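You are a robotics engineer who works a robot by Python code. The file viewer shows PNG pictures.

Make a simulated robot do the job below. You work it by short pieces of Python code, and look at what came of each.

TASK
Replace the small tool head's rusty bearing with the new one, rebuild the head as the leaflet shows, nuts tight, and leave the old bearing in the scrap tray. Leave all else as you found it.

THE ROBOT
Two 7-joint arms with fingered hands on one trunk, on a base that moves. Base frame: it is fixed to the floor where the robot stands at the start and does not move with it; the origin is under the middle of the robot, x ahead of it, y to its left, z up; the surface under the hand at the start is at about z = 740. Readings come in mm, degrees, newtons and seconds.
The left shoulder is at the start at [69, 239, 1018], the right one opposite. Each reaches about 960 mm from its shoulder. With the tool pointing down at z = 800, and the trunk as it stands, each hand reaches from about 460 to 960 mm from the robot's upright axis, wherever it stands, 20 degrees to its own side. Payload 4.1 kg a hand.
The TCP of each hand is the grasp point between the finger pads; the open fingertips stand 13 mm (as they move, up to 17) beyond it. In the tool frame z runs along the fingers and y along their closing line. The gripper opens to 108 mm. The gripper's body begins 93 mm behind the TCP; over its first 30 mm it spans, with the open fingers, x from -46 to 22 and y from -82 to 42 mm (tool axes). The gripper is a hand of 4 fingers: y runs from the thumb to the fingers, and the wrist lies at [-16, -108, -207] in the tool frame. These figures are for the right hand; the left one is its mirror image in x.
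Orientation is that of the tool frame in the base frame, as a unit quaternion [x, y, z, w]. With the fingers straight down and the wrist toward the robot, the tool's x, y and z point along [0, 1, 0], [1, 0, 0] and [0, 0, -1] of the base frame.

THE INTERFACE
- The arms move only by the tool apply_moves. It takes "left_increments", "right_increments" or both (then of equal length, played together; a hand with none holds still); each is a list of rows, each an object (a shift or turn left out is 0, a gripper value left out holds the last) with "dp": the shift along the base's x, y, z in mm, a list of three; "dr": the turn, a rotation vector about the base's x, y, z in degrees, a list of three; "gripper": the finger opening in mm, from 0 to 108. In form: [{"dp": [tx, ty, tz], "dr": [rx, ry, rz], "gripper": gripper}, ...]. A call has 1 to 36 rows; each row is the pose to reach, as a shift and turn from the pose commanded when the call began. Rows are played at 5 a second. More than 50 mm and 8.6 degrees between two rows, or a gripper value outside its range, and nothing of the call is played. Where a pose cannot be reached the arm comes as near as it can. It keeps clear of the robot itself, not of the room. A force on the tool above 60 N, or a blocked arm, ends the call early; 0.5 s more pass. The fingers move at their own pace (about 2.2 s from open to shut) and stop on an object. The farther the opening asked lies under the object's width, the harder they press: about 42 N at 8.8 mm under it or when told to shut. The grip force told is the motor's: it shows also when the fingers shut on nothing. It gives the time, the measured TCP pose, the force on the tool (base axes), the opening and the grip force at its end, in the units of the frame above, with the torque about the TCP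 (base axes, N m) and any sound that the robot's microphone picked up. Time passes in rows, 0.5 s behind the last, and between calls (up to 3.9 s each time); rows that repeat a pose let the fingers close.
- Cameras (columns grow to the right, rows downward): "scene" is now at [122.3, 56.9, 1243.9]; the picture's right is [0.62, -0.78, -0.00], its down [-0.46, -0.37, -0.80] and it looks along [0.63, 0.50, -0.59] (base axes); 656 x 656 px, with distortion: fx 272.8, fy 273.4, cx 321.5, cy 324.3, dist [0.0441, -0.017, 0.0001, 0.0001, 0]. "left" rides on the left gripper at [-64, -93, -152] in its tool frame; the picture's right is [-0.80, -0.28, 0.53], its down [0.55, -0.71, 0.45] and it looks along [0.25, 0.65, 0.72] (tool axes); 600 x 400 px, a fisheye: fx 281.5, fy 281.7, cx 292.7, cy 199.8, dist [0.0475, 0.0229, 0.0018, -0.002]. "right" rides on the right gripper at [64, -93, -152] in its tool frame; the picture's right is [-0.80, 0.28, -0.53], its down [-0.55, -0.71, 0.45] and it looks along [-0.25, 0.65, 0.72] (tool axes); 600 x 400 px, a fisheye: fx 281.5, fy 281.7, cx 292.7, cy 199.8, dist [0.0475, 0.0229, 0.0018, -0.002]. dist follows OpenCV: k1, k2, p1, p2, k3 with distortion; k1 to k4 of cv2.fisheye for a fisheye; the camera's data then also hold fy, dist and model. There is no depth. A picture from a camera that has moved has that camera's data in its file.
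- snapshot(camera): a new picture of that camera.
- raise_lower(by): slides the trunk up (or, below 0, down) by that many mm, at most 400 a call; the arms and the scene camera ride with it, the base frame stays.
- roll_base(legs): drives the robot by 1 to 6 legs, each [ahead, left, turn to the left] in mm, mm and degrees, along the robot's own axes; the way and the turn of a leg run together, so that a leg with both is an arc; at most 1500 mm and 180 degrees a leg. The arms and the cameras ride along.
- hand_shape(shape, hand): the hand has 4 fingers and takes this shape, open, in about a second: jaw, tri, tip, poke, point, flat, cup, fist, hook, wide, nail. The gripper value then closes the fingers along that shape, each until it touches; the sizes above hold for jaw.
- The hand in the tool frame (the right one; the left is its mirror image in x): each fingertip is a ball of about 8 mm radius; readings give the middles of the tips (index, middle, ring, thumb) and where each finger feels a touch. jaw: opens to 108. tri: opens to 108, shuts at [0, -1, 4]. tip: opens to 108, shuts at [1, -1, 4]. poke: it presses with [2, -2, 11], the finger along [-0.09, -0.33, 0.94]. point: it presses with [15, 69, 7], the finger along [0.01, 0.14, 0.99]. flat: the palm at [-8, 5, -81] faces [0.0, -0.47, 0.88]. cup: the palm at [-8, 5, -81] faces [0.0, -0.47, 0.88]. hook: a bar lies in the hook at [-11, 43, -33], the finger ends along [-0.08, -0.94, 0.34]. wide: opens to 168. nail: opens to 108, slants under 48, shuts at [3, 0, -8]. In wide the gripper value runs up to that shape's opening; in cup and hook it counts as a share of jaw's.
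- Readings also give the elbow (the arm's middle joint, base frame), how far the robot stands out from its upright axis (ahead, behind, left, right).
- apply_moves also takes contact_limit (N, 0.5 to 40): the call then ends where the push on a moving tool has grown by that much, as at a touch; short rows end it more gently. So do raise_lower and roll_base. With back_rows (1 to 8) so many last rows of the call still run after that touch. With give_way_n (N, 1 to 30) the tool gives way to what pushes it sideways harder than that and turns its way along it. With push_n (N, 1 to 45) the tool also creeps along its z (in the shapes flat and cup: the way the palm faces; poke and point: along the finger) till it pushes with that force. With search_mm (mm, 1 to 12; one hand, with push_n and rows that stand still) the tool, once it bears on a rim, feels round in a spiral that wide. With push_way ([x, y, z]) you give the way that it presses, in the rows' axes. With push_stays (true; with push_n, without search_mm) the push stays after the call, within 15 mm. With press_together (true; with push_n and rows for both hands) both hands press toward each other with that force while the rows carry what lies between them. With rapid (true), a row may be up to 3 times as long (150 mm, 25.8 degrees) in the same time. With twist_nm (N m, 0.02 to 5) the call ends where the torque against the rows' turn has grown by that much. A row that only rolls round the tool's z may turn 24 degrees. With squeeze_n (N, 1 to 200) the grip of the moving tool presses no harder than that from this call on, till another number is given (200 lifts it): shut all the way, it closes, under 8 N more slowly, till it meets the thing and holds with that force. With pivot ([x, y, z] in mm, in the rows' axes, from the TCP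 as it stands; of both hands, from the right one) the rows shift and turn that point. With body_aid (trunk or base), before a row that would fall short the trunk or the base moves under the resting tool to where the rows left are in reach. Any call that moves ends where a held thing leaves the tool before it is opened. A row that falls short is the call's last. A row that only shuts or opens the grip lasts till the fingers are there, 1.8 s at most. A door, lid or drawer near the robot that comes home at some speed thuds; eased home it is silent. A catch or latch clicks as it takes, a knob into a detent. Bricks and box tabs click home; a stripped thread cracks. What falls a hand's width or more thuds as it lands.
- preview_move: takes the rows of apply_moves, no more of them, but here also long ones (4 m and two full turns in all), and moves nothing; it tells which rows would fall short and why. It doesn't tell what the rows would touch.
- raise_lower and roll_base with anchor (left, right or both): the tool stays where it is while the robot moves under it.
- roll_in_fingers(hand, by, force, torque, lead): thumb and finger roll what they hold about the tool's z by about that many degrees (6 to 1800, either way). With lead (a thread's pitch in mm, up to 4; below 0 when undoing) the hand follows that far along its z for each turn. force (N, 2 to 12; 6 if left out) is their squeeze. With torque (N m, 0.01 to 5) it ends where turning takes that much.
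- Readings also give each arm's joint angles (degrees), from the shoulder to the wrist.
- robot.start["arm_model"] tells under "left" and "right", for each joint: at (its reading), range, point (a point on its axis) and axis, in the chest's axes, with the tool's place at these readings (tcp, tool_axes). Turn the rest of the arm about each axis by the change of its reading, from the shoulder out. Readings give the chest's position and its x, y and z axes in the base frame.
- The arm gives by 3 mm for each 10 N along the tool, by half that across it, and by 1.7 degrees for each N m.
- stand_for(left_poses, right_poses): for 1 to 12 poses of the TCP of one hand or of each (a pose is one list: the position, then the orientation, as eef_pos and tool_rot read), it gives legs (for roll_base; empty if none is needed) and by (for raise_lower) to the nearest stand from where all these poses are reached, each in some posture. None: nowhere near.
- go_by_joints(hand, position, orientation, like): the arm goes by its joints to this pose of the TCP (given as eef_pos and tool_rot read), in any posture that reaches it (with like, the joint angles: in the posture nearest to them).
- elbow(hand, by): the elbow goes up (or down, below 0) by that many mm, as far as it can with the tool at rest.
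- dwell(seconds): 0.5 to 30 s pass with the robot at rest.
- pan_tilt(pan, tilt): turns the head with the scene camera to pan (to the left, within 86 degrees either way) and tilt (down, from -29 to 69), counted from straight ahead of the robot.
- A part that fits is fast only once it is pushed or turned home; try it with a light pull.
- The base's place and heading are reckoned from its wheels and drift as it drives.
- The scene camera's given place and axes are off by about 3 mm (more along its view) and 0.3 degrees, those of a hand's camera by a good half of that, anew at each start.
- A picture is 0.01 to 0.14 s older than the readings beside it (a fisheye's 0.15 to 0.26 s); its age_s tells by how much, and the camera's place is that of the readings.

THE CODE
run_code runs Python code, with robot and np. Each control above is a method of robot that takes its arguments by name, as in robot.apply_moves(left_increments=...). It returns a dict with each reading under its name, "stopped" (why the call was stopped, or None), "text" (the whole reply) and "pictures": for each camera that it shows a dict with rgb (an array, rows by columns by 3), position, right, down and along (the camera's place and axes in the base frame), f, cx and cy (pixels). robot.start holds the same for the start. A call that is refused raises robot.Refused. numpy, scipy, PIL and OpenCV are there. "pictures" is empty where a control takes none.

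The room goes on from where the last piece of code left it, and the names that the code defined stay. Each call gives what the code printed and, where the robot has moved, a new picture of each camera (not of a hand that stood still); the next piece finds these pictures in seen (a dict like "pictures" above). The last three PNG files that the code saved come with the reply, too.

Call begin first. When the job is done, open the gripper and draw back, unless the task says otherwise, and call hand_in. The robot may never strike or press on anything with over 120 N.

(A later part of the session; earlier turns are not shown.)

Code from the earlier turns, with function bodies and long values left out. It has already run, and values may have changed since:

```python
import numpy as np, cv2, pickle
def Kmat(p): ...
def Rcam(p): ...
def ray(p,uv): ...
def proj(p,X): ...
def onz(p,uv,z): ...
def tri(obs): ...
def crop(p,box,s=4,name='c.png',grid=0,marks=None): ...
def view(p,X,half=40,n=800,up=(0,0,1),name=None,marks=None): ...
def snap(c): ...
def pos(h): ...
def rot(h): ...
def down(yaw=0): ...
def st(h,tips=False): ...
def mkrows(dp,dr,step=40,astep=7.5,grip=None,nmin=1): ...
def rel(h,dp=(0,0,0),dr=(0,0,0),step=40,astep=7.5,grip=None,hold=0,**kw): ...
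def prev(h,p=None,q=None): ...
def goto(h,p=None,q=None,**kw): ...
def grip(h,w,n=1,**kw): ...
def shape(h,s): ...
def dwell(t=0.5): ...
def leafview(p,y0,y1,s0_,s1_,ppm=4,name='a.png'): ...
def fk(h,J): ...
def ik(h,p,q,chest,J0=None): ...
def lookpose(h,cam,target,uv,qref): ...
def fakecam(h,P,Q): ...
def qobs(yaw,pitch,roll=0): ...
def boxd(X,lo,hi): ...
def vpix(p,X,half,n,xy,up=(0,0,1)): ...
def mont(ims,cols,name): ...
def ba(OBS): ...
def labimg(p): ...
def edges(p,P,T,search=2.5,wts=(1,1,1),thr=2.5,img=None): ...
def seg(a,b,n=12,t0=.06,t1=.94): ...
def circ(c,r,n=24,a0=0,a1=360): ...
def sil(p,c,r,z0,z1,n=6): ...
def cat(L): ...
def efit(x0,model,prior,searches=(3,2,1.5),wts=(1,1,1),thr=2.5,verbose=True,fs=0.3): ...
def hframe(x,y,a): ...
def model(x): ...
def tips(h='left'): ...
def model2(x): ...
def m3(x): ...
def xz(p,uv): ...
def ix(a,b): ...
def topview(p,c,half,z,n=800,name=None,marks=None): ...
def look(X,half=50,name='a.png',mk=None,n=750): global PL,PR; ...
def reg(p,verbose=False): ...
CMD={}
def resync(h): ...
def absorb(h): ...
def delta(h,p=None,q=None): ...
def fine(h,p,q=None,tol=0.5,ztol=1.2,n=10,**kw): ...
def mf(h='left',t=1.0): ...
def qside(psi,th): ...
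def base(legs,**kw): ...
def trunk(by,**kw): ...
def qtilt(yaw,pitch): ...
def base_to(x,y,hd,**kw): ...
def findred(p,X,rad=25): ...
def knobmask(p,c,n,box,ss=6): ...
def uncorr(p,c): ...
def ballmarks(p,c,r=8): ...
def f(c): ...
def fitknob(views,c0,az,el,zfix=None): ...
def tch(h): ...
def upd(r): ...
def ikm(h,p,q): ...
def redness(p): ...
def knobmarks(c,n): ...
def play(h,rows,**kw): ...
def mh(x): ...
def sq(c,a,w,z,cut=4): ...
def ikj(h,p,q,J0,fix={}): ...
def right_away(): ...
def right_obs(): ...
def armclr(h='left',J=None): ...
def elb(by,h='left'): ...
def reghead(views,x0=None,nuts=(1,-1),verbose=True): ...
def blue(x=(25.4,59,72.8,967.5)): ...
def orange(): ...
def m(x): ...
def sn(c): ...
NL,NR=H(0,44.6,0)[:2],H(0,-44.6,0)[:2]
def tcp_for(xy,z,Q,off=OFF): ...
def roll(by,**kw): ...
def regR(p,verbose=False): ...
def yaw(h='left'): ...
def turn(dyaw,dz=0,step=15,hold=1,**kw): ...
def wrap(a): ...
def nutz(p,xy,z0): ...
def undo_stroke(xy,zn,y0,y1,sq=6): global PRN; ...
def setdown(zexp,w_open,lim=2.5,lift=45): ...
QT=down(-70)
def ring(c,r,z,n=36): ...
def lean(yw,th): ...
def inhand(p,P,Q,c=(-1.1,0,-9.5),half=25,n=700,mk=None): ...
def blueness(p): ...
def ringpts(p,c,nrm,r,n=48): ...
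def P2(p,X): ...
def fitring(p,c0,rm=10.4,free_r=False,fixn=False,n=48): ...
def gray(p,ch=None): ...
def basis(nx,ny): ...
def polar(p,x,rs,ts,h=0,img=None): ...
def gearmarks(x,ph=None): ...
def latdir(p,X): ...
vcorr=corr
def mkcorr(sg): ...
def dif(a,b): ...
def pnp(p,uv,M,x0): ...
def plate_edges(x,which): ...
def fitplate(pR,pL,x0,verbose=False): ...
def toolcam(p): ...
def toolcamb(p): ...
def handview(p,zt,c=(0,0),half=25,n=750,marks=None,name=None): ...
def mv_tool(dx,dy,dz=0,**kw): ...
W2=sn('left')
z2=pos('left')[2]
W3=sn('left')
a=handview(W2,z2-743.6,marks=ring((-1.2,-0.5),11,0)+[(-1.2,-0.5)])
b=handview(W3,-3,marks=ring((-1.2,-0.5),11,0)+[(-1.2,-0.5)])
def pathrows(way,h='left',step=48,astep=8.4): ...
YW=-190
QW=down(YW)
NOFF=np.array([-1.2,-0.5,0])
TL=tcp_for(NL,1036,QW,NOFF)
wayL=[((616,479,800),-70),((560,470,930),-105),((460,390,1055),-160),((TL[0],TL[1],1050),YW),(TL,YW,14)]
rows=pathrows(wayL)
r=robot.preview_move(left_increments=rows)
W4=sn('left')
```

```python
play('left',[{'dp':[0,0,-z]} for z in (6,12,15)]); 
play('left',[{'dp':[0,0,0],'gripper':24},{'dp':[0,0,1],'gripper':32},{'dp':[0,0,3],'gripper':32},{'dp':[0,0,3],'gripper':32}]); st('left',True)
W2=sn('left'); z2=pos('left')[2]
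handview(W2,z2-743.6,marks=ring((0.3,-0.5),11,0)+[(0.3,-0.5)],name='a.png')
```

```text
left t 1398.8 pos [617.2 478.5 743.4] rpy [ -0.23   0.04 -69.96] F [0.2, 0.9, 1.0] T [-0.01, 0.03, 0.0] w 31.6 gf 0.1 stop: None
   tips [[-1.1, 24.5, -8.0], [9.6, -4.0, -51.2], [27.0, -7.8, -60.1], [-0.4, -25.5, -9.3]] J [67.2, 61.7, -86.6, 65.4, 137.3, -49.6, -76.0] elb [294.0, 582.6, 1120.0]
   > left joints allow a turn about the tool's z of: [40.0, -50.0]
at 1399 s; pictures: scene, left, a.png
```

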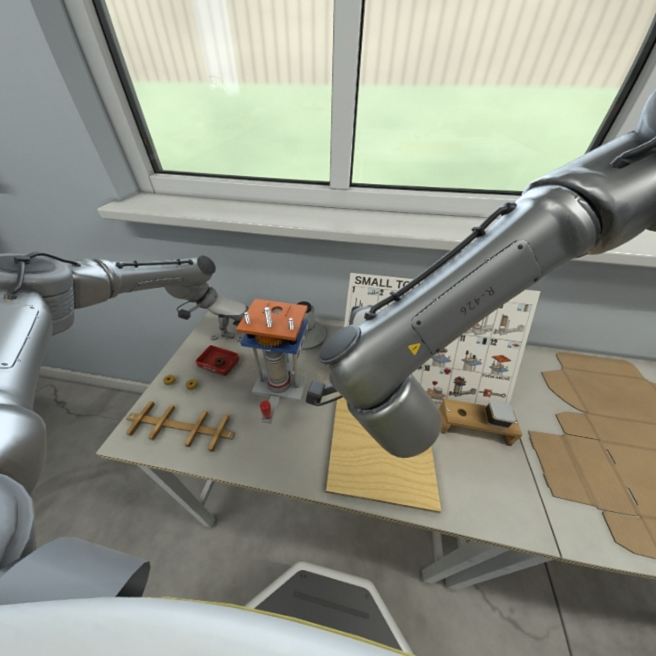

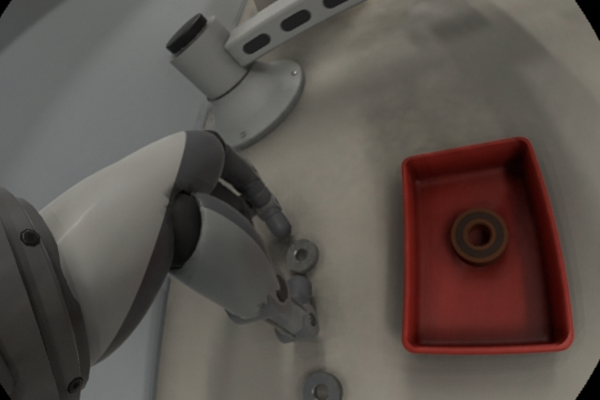

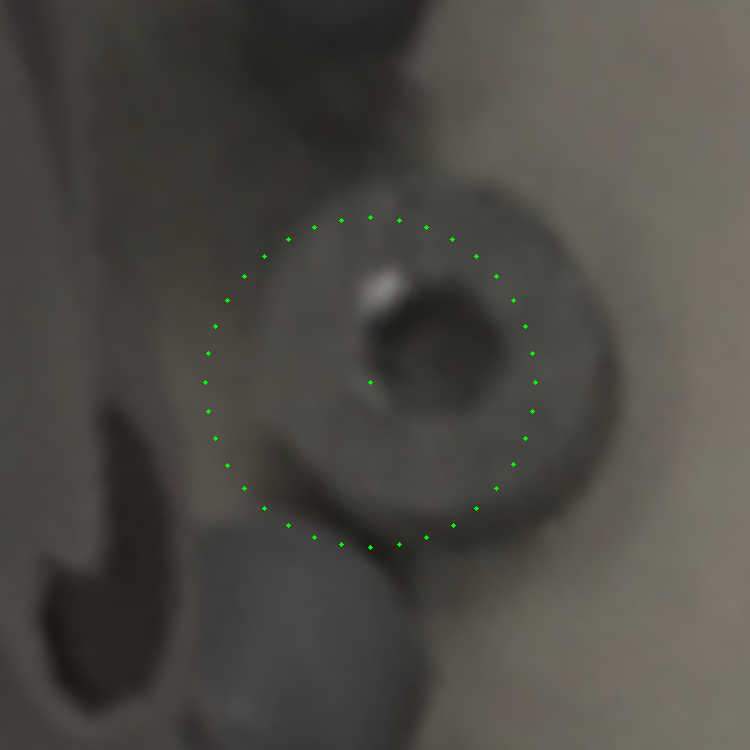

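```python
mv_tool(-4.2,1.4,0,hold=1); st('left')
play('left',[{'dp':[0,0,0]}]*10,push_n=3); st('left')
W3=sn('left')
play('left',[{'gripper':0}]*6,push_n=3,squeeze_n=5); st('left',True)
W3b=sn('left')
play('left',[{'dp':[0,0,z]} for z in (5,12,16)]); st('left',True)
W4=sn('left')
mont([handview(p,-3,n=500,marks=ring((-1.7,0),11,0)+[(-1.7,0)]) for p in (W3,W3b,W4)],3,'a.png')
```

```text
left t 1399.5 pos [613.2 475.6 743.6] rpy [ -0.23   0.04 -69.96] F [-0.3, 0.6, 0.3] T [-0.03, -0.01, 0.02] w 32.2 gf 0.0 stop: None
   > left joints allow a turn about the tool's z of: [40.0, -50.0]
left t 1402.0 pos [612.6 475.4 741.8] rpy [ -0.15  -0.21 -69.96] F [-0.4, -0.2, 5.6] T [-0.12, -0.02, -0.03] w 30.4 gf 0.1 stop: None
   > left_mean force: [-0.27, -0.23, 2.19]
   > left_touch: [[-4.8, 20.7, 1.9], -, -, -]
   > right_mean force: [-0.06, 0.03, 0.04]
   > left joints allow a turn about the tool's z of: [40.0, -50.0]
left t 1404.1 pos [612.5 475.5 742.2] rpy [ -0.15  -0.21 -69.96] F [-0.9, 0.1, 3.6] T [-0.05, 0.02, -0.02] w 16.0 gf 5.0 stop: None
   tips [[-1.8, 14.1, -7.8], [9.0, -2.9, -61.0], [27.7, -4.2, -69.2], [-1.7, -16.1, -8.6]] J [66.9, 62.1, -86.6, 66.7, 136.9, -48.8, -75.4] elb [291.8, 582.6, 1123.6]
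   > left_mean force: [0.72, 0.24, 3.9]
   > left_touch: [[-1.1, 9.9, -3.0], -, -, [-0.1, -11.4, -2.0]]
   > right_mean force: [0.14, 0.0, 0.1]
   > left joints allow a turn about the tool's z of: [40.0, -50.0]
left t 1405.2 pos [615.5 475.9 756.7] rpy [ -0.13  -0.09 -69.96] F [-0.4, 0.3, -0.7] T [0.01, 0.0, 0.01] w 14.0 gf 2.8 stop: None
   tips [[-3.2, 15.3, -8.6], [9.1, -4.1, -58.7], [27.2, -6.9, -66.5], [-1.7, -16.1, -8.6]] J [68.0, 63.4, -86.6, 68.5, 136.3, -49.2, -73.9] elb [285.9, 588.6, 1131.0]
   > left_touch: [[0.7, 11.2, -1.0], -, -, [0.3, -10.1, -1.8]]
   > left joints allow a turn about the tool's z of: [40.0, -40.0]
at 1405 s; pictures: scene, left, a.png
```

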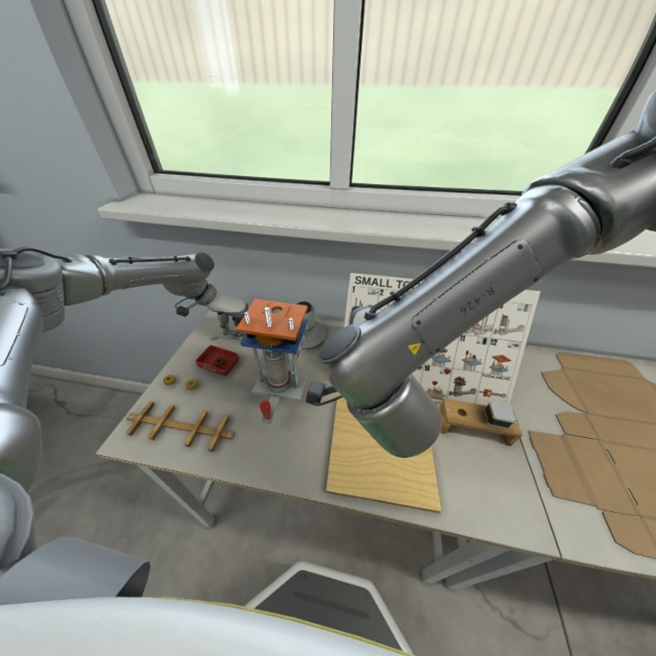

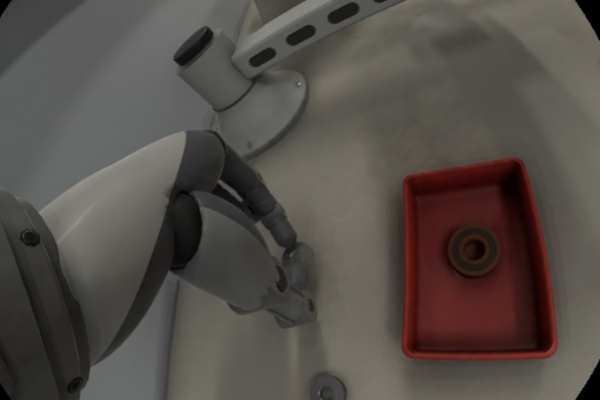

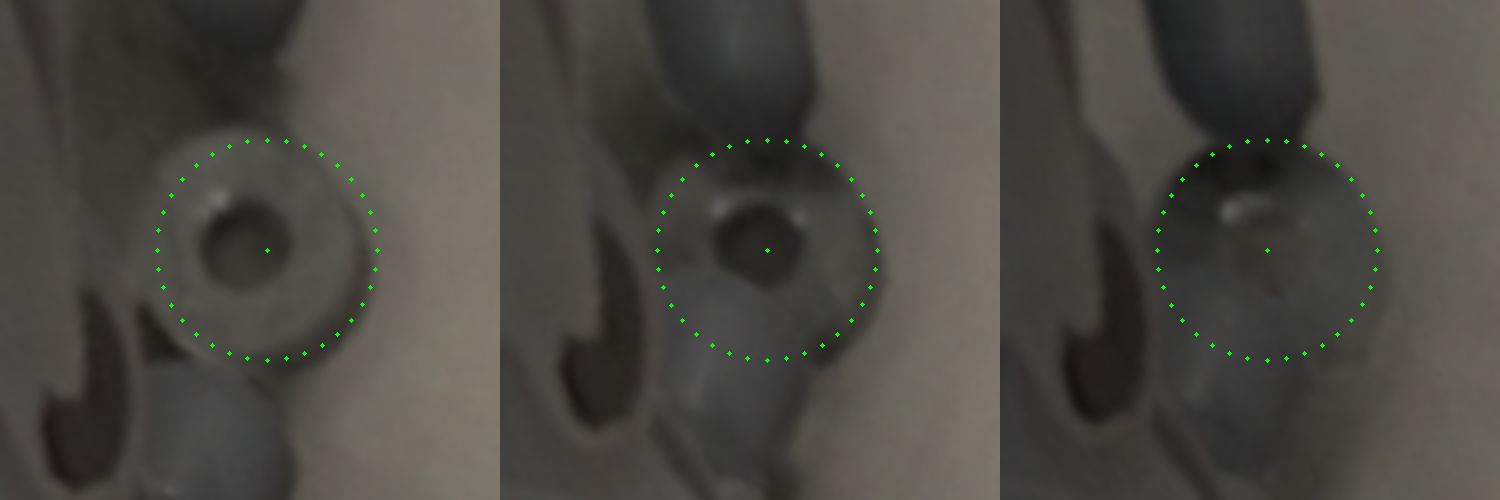

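```python
play('left',pathrows(wayL)); st('left',True)
look(np.array([*NL,1032.]),half=25)
```

```text
left t 1409.3 pos [ 423.1  321.  1036.3] rpy [  0.5   -0.12 170.34] F [0.3, 0.2, -0.5] T [0.01, 0.02, -0.02] w 11.4 gf 3.6 stop: None
   tips [[-1.3, 14.0, -7.5], [9.5, -2.7, -60.0], [27.3, -5.7, -67.7], [-1.0, -14.9, -9.5]] J [95.5, 63.8, -77.3, 108.8, 138.3, -109.0, -119.8] elb [304.4, 548.9, 1276.3]
   > left_touch: [[0.3, 11.1, 0.6], -, -, [-1.6, -9.6, 0.2]]
   > left joints allow a turn about the tool's z of: [70.0, -150.0]
at 1409 s; pictures: scene, left, a.png
```

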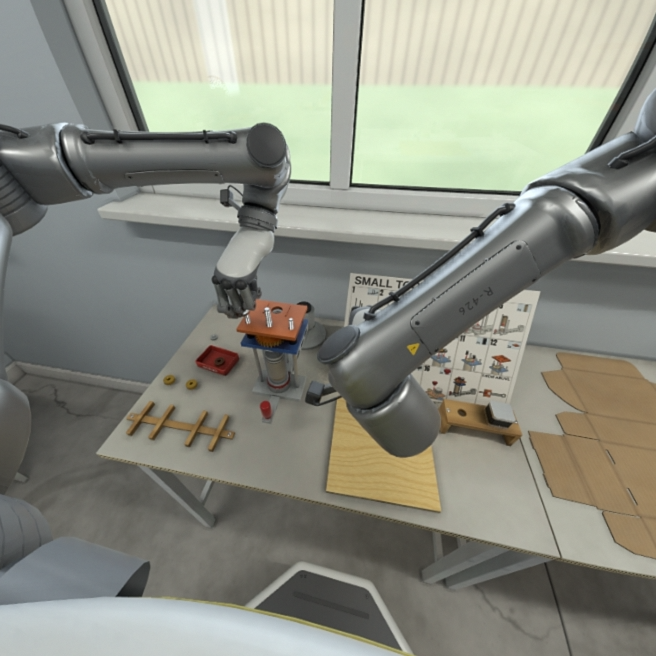

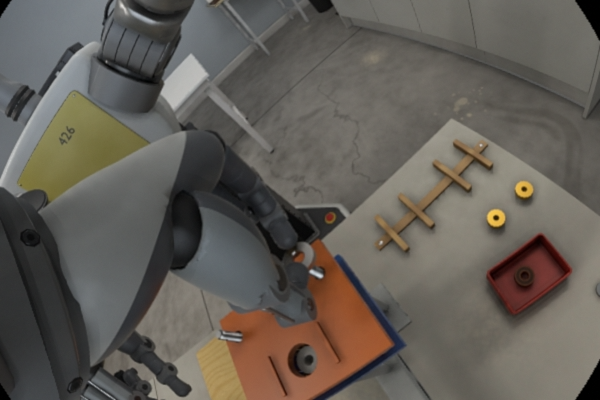

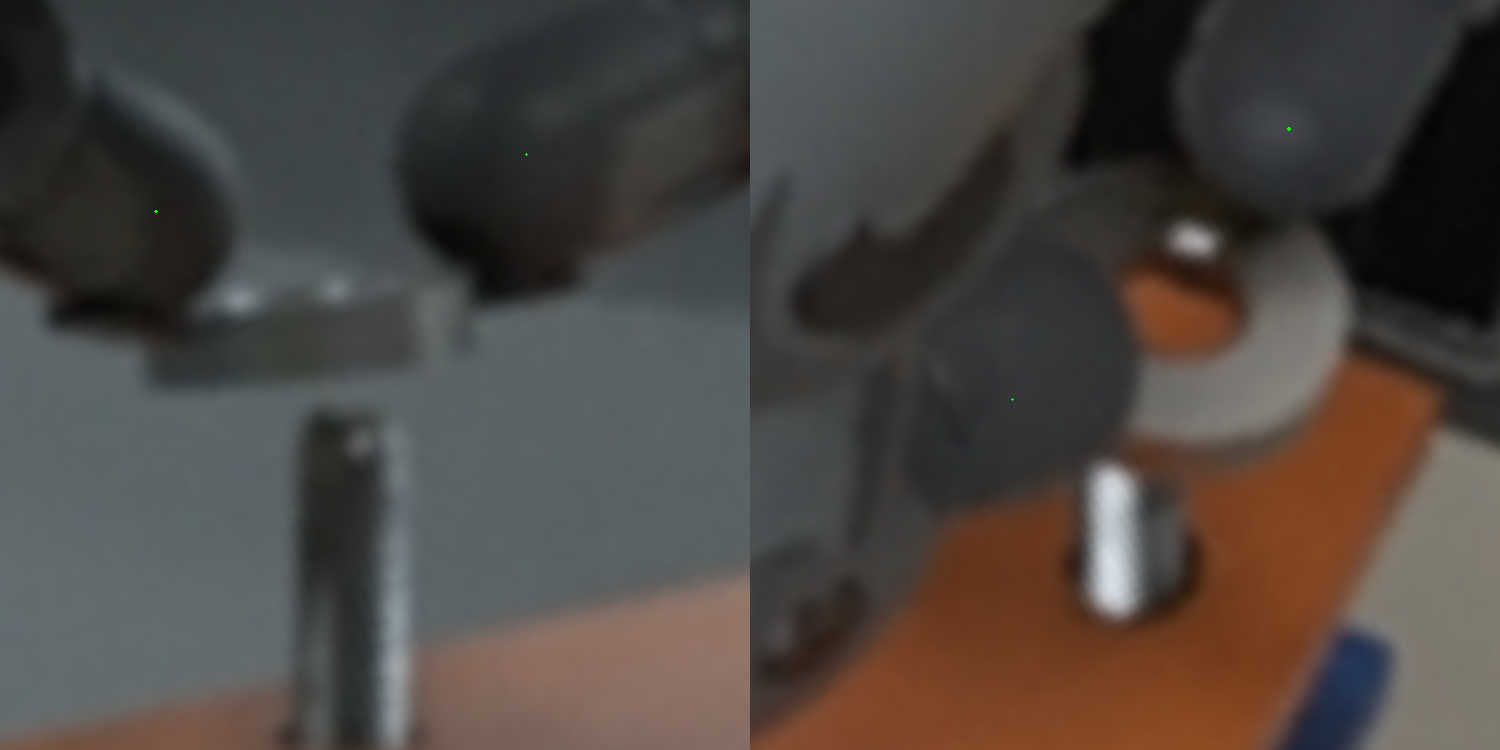

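```python
d=vcorr(-3.0,3.0,NL); print(d)
play('left',[{'dp':[d[0],d[1],-z]} for z in (0,1,3,6,10,15,20,24)],contact_limit=4); st('left',True)
look(np.array([*NL,1018.]),half=30)
```

```text
[ 1.85 -2.42]
left t 1412.1 pos [ 424.1  315.9 1009.9] rpy [  0.22   0.26 169.77] F [-1.5, 0.4, 0.5] T [0.01, -0.01, -0.04] w 12.6 gf 2.9 stop: None
   tips [[-2.9, 13.9, -6.7], [8.2, -4.0, -58.3], [27.8, -5.8, -65.9], [-1.0, -14.9, -9.5]] J [94.2, 62.9, -78.8, 109.6, 135.8, -106.6, -120.7] elb [311.3, 543.7, 1266.4]
   > left_touch: [[-1.9, 11.0, 0.0], -, -, [-1.1, -9.7, -1.6]]
   > left joints allow a turn about the tool's z of: [70.0, -150.0]
at 1412 s; pictures: scene, left, a.png
```

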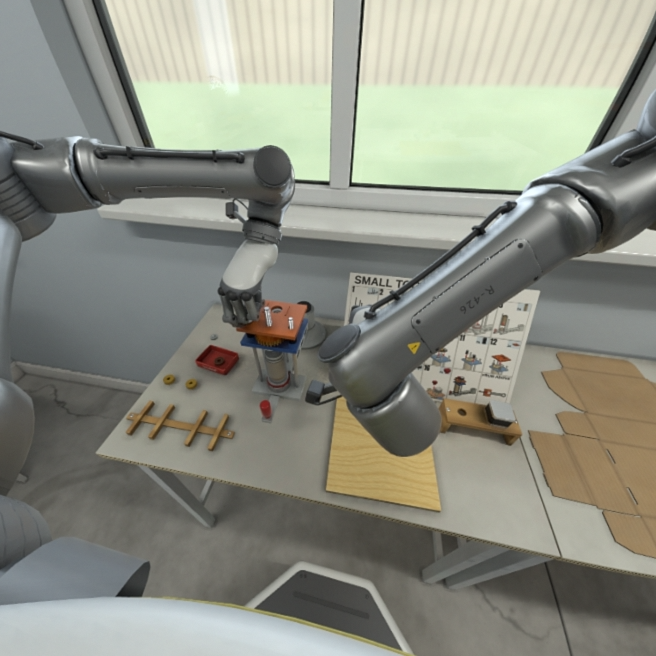

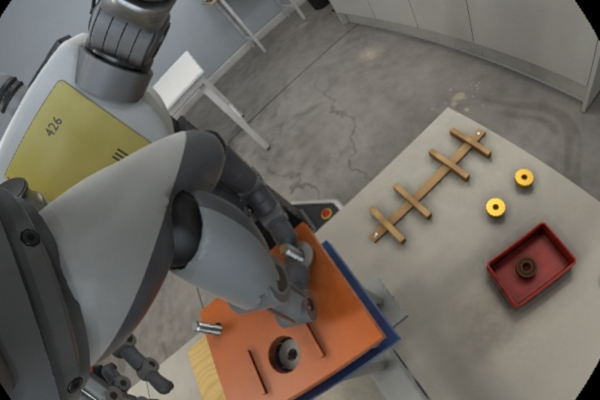

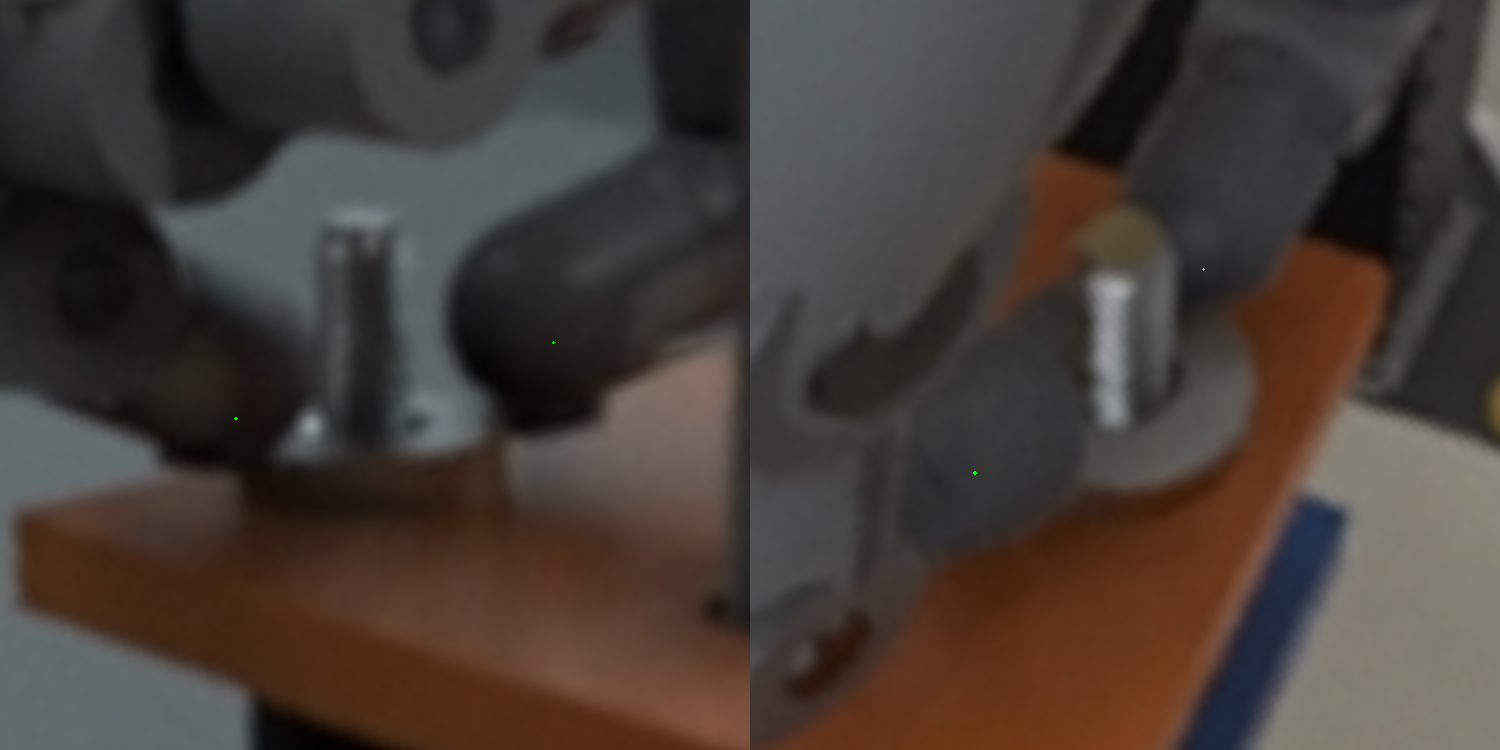

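```python
play('left',[{'dp':[0,0,0.5],'gripper':24},{'dp':[0,0,1],'gripper':32},{'dp':[0,0,1],'gripper':32}]); st('left')
rel('left',(0,0,50),step=12); st('left')
look(np.array([*NL,1015.]),half=30,name='b.png')
goto('left',np.array([470,420,1085.]),down(-150))
goto('left',np.array([550,530,930.]),QT)
goto('left',np.array([600,561,770.]),QT)
goto('left',np.array([600,561,747.]),QT,step=10); dwell(0.5); st('left',True)
W1=sn('left')
handview(W1,pos('left')[2]-743.6,marks=ring((0.5,0.3),11,0)+[(0.5,0.3)],name='a.png')
```

```text
left t 1414.1 pos [ 425.9  315.4 1010.8] rpy [  0.54   0.29 169.86] F [0.5, 0.1, 0.1] T [0.01, 0.0, 0.03] w 31.5 gf 0.1 stop: None
   > left joints allow a turn about the tool's z of: [70.0, -150.0]
left t 1415.5 pos [ 425.5  316.4 1063.4] rpy [  0.44   0.53 169.94] F [-0.1, -0.3, -0.6] T [-0.03, 0.02, 0.02] w 31.5 gf 0.1 stop: None
   > left joints allow a turn about the tool's z of: [60.0, -150.0]
left t 1424.2 pos [600.9 560.3 747.2] rpy [ -0.09   0.13 -69.85] F [0.4, 0.7, 0.8] T [-0.01, -0.03, 0.03] w 31.5 gf 0.0 stop: None
   tips [[-1.1, 24.6, -7.2], [8.3, -3.6, -50.6], [26.8, -6.6, -60.0], [-0.5, -23.6, -9.4]] J [63.7, 63.4, -83.1, 54.5, 140.8, -59.0, -86.5] elb [277.8, 596.1, 1117.2]
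   > left_mean force: [-0.05, -0.19, 0.13]
   > right_mean force: [0.08, 0.23, -0.02]
at 1424 s; pictures: scene, left, b.png, a.png
```

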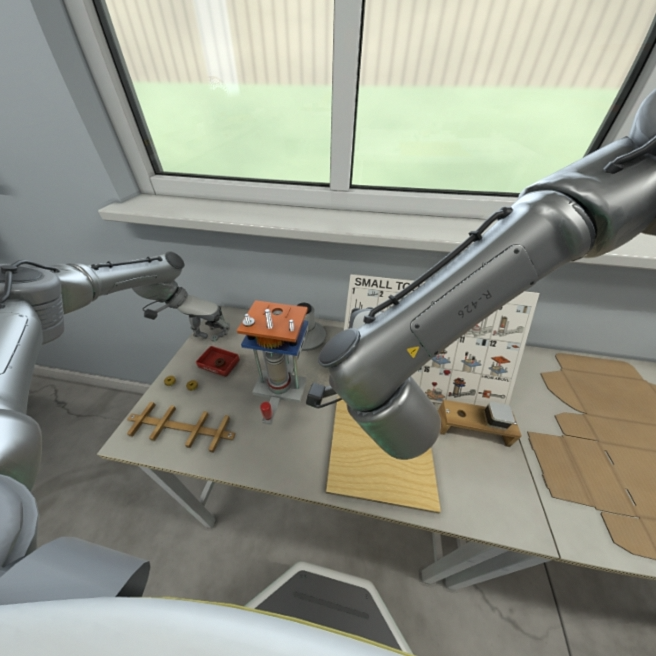

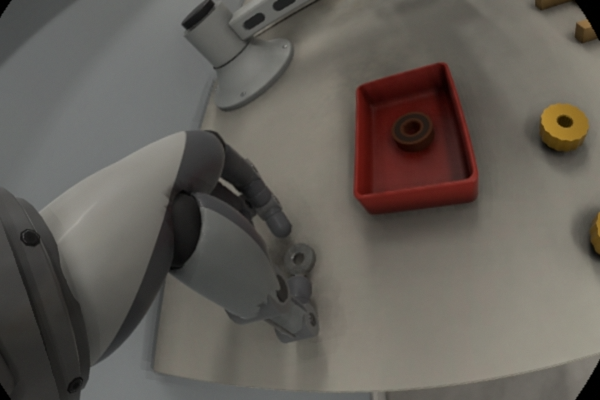

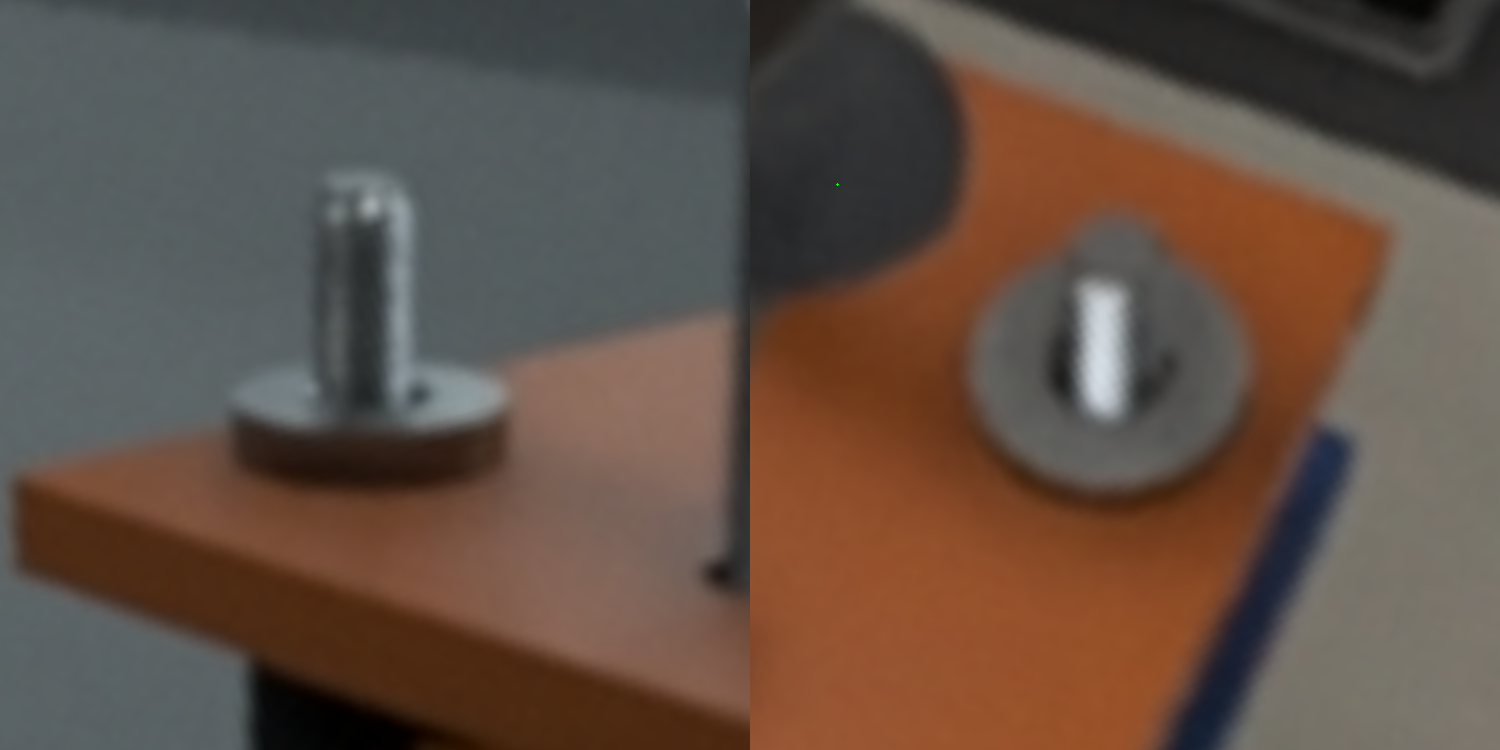

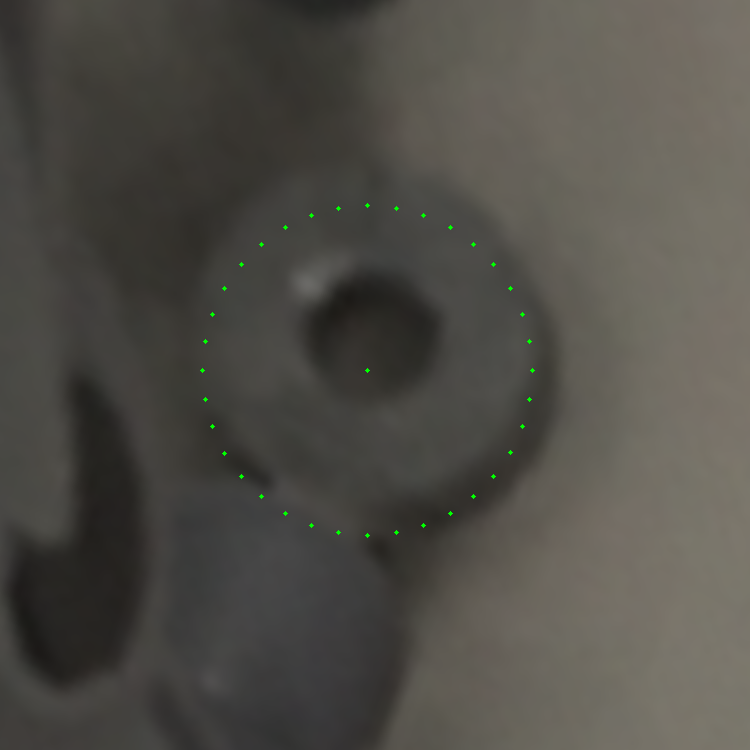

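```python
mv_tool(-0.4,2.2,-3,hold=1); st('left')
play('left',[{'dp':[0,0,0]}]*10,push_n=3); st('left')
W3=sn('left')
TR=np.array([NR[0]+0.5,NR[1]-2.7,1037.5])
wayR=[((600,560,750),-70,8),((598,558,790),-70),((550,500,930),-108),((462,385,1062),-160),((432,250,1062),-188),((TR[0],TR[1],1050),YW),(TR,YW,8)]
rows=pathrows(wayR); print(len(rows)); r=robot.preview_move(left_increments=rows); print(r['text'][:100])
handview(W3,-3,marks=ring((0.5,0.3),11,0)+[(0.5,0.3)],name='a.png')
```

```text
left t 1424.8 pos [600.7 559.5 743.5] rpy [ -0.09   0.13 -69.85] F [0.1, -0.1, 0.1] T [0.02, 0.02, 0.0] w 31.5 gf 0.1 stop: None
   > left joints allow a turn about the tool's z of: [20.0, -60.0]
left t 1427.0 pos [600.1 559.5 740.8] rpy [  0.11  -0.02 -69.85] F [0.1, -0.5, 3.6] T [-0.07, -0.01, 0.03] w 31.8 gf 0.1 stop: None
   > left_mean force: [0.34, -0.03, 1.75]
   > left_touch: [[-5.3, 20.6, 1.5], -, -, -]
   > right_mean force: [0.14, 0.14, 0.01]
   > left joints allow a turn about the tool's z of: [20.0, -60.0]
22
every row is in reach
left fingertips at the last pose, as now bent (base frame): [[404.0, 233.0, 10
at 1427 s; pictures: scene, left, a.png
```

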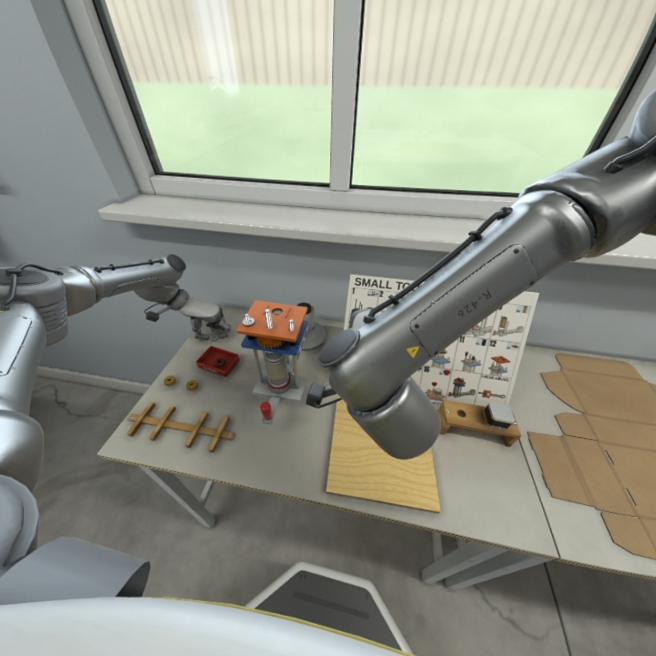

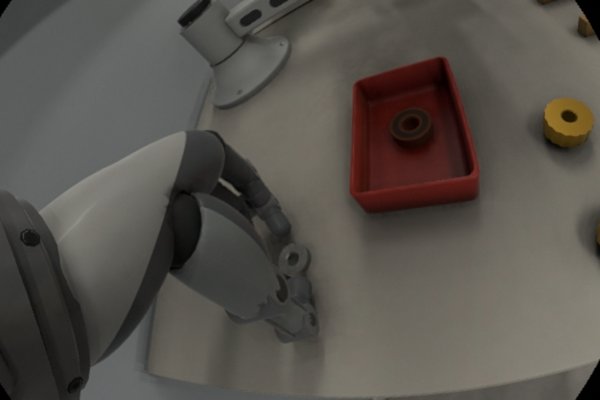

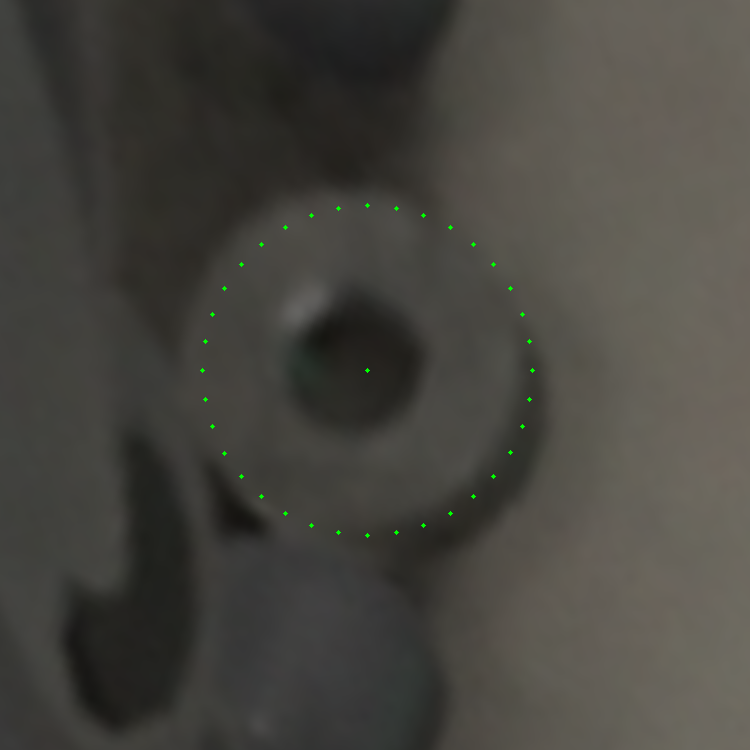

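```python
play('left',[{'gripper':0}]*6,push_n=3,squeeze_n=4); st('left',True)
W3b=sn('left')
handview(W3b,-3,marks=ring((-1.7,0),11,0)+[(-1.7,0)],name='a.png')
```

```text
left t 1429.2 pos [599.3 558.3 741. ] rpy [  0.02   0.11 -69.96] F [-1.4, 0.0, 2.9] T [0.0, -0.04, 0.04] w 16.3 gf 4.4 stop: None
   tips [[-2.6, 16.7, -7.8], [9.8, -3.7, -59.0], [27.4, -5.7, -66.6], [-0.7, -14.7, -9.6]] J [63.1, 62.7, -82.7, 53.8, 140.5, -58.9, -86.7] elb [281.2, 594.8, 1111.4]
   > left_mean force: [-0.59, -0.49, 3.49]
   > left_touch: [[-1.1, 12.0, -2.6], -, -, [-0.7, -9.6, -2.9]]
   > right_mean force: [-0.19, -0.03, 0.0]
   > left joints allow a turn about the tool's z of: [20.0, -60.0]
at 1429 s; pictures: scene, left, a.png
```

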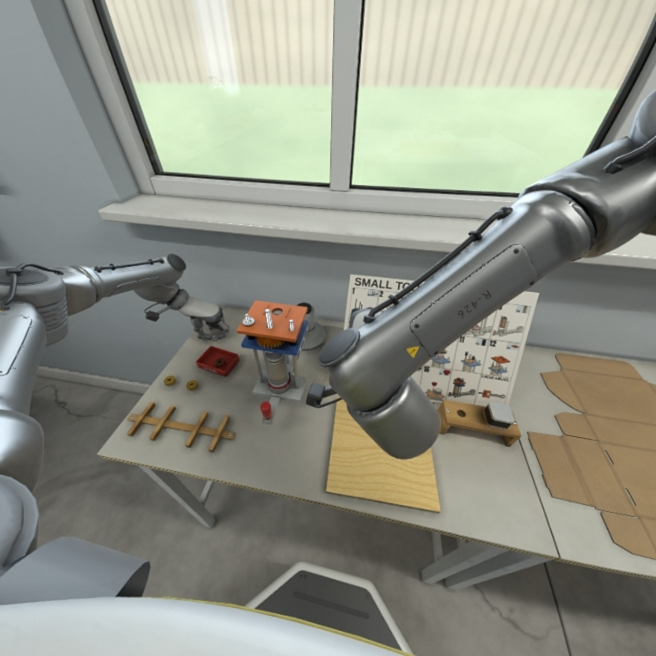

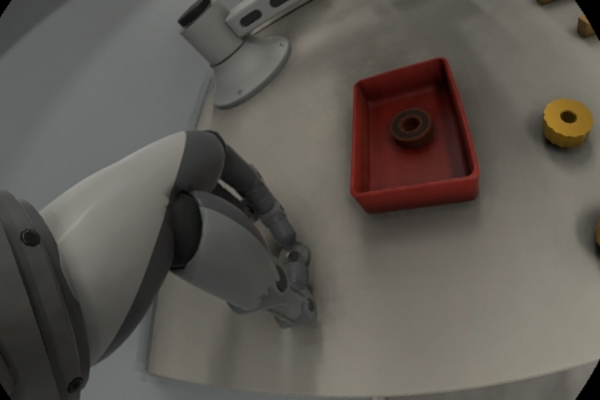

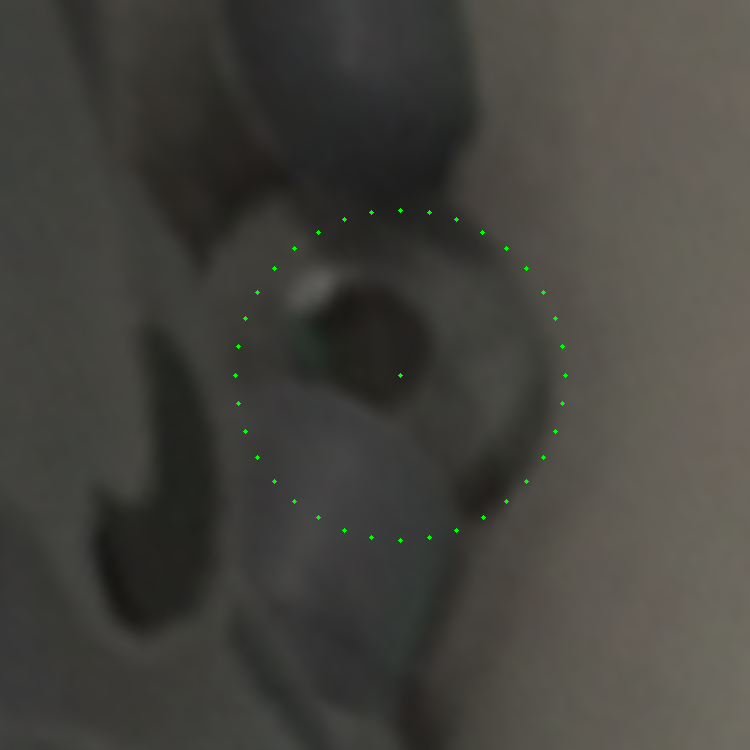

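```python
play('left',[{'dp':[0,0,0.5],'gripper':24},{'dp':[0,0,2],'gripper':32},{'dp':[0,0,4],'gripper':32},{'dp':[0,0,4],'gripper':32}]); st('left')
W2=sn('left'); z2=pos('left')[2]
mv_tool(1.2,1.4,-1,hold=1); st('left')
play('left',[{'dp':[0,0,0]}]*10,push_n=3); st('left')
W3=sn('left')
mont([handview(W2,z2-743.6,marks=ring((0.5,0.3),11,0)+[(0.5,0.3)]),handview(W3,-3,marks=ring((0.5,0.3),11,0)+[(0.5,0.3)])],2,'a.png')
```

```text
left t 1431.0 pos [599.5 561.5 744.7] rpy [  0.02   0.11 -69.96] F [0.5, -0.4, 0.2] T [0.02, 0.03, 0.01] w 34.2 gf 0.1 stop: None
   > left joints allow a turn about the tool's z of: [20.0, -60.0]
left t 1431.6 pos [602.4 558.  743.5] rpy [  0.02   0.11 -69.96] F [0.0, -0.2, -0.1] T [-0.04, -0.01, 0.0] w 34.0 gf 0.1 stop: None
   > left joints allow a turn about the tool's z of: [20.0, -60.0]
left t 1433.7 pos [601.7 557.6 741.3] rpy [  0.     0.   -69.96] F [0.8, -1.2, 3.3] T [-0.06, -0.04, -0.03] w 31.7 gf 0.0 stop: None
   > left_mean force: [0.25, -0.78, 2.94]
   > left_touch: [[-4.8, 20.4, 0.6], -, -, -]
   > right_mean force: [-0.06, 0.01, -0.04]
   > left joints allow a turn about the tool's z of: [20.0, -60.0]
at 1434 s; pictures: scene, left, a.png
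```

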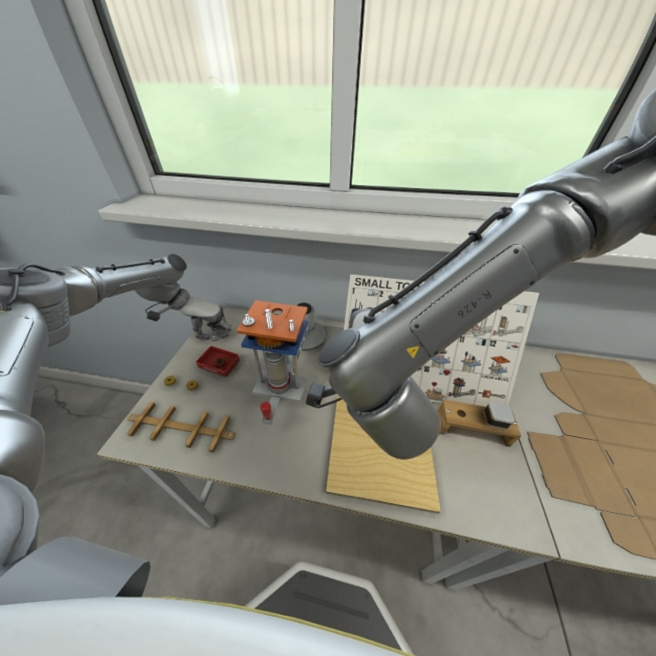

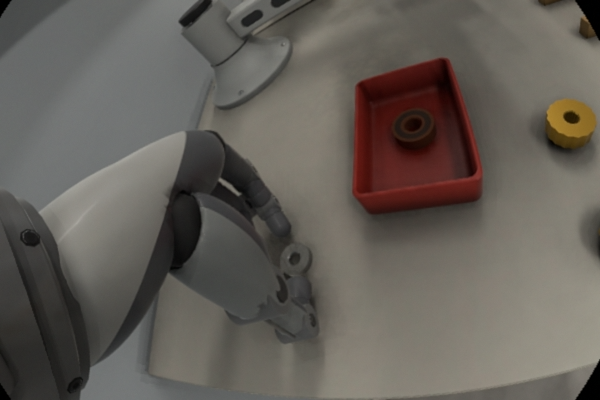

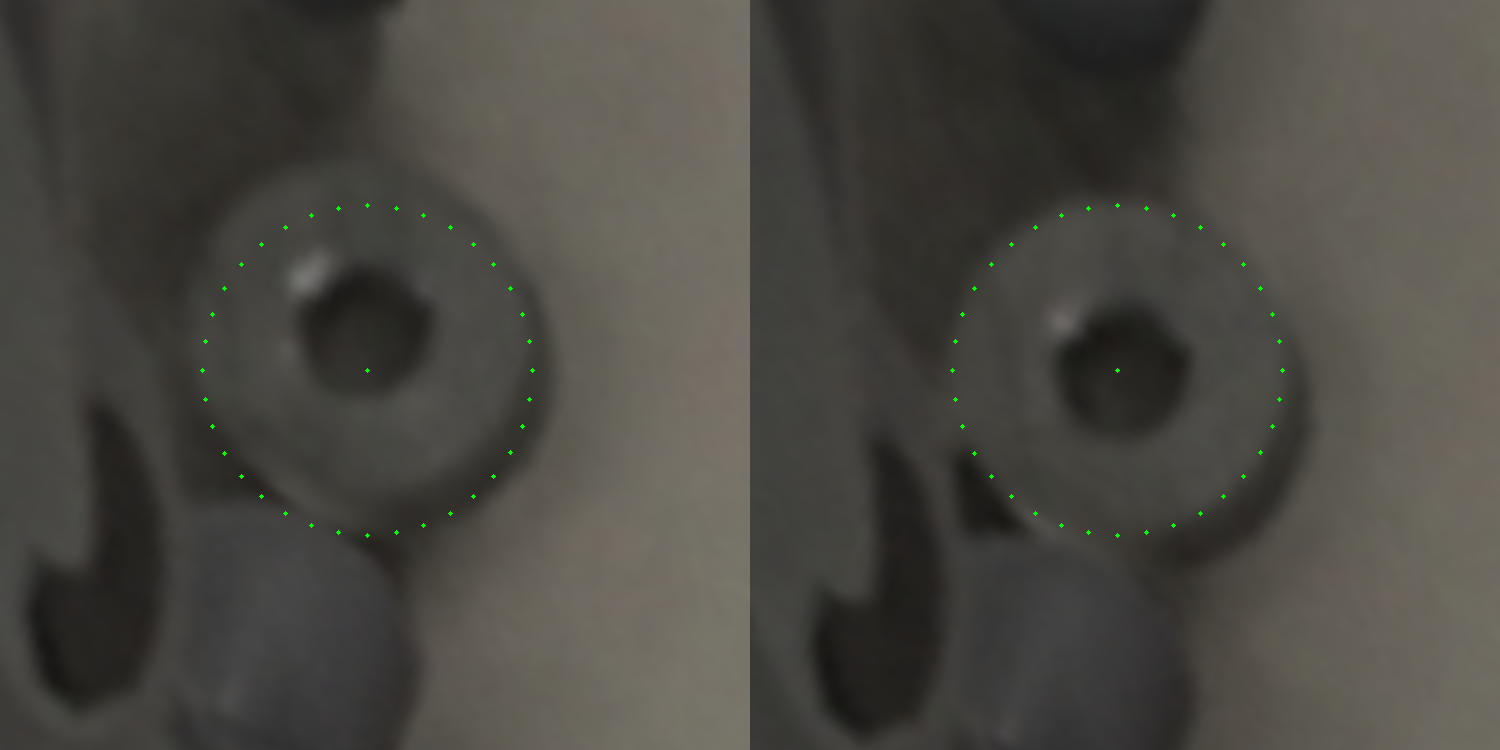

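```python
play('left',[{'gripper':0}]*5,push_n=3,squeeze_n=4); st('left',True)
W3b=sn('left')
handview(W3b,-3,marks=ring((-1.7,0),11,0)+[(-1.7,0)],name='a.png')
```

```text
left t 1435.7 pos [601.5 558.1 741.8] rpy [  0.02   0.11 -69.96] F [-0.3, 0.7, 3.9] T [0.0, -0.03, -0.04] w 15.9 gf 3.7 stop: None
   tips [[-1.7, 13.7, -8.2], [9.4, -3.0, -59.1], [27.3, -5.9, -67.7], [-1.2, -15.5, -9.3]] J [63.0, 62.5, -82.2, 53.7, 140.0, -59.1, -86.5] elb [283.1, 589.6, 1109.7]
   > left_mean force: [0.0, 0.17, 3.07]
   > left_touch: [[-1.5, 10.2, -1.9], -, -, [-1.6, -11.3, -2.7]]
   > right_mean force: [0.11, 0.0, 0.03]
   > left joints allow a turn about the tool's z of: [20.0, -60.0]
at 1436 s; pictures: scene, left, a.png
```

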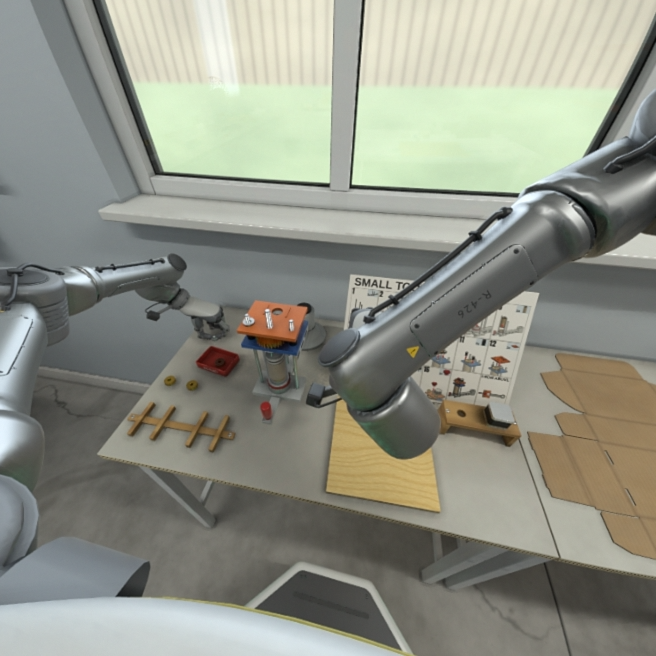

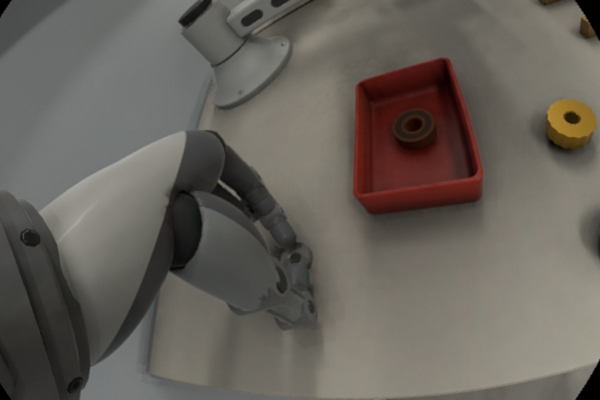

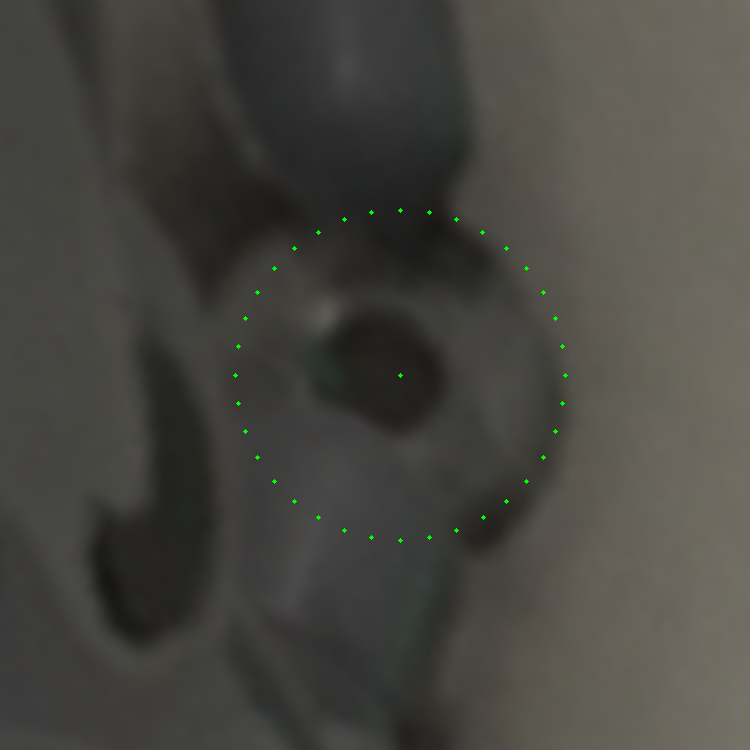

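```python
TR=np.array([NR[0]+0.3,NR[1]-2.0,1037.0])
wayR=[((601.5,558,752),-70,8),((598,557,790),-70),((550,500,930),-108),((462,385,1062),-160),((432,250,1062),-188),((TR[0],TR[1],1048),YW),(TR,YW,8),(TR,YW)]
play('left',pathrows(wayR)); st('left',True)
look(np.array([*NR,1032.]),half=25)
```

```text
left t 1440.5 pos [ 427.4  228.9 1034.7] rpy [ -0.07  -0.09 170.18] F [0.8, -0.4, -0.6] T [-0.02, -0.01, 0.01] w 11.7 gf 2.8 stop: None
   tips [[-3.3, 13.1, -7.3], [9.4, -3.0, -59.1], [27.0, -5.9, -66.4], [-0.6, -14.9, -9.0]] J [95.2, 52.2, -73.4, 105.2, 138.8, -106.6, -110.9] elb [350.3, 486.1, 1266.0]
   > left_touch: [[-1.8, 11.1, 1.2], -, -, [-4.4, -10.6, 0.0]]
   > left joints allow a turn about the tool's z of: [80.0, -140.0]
at 1441 s; pictures: scene, left, a.png
```

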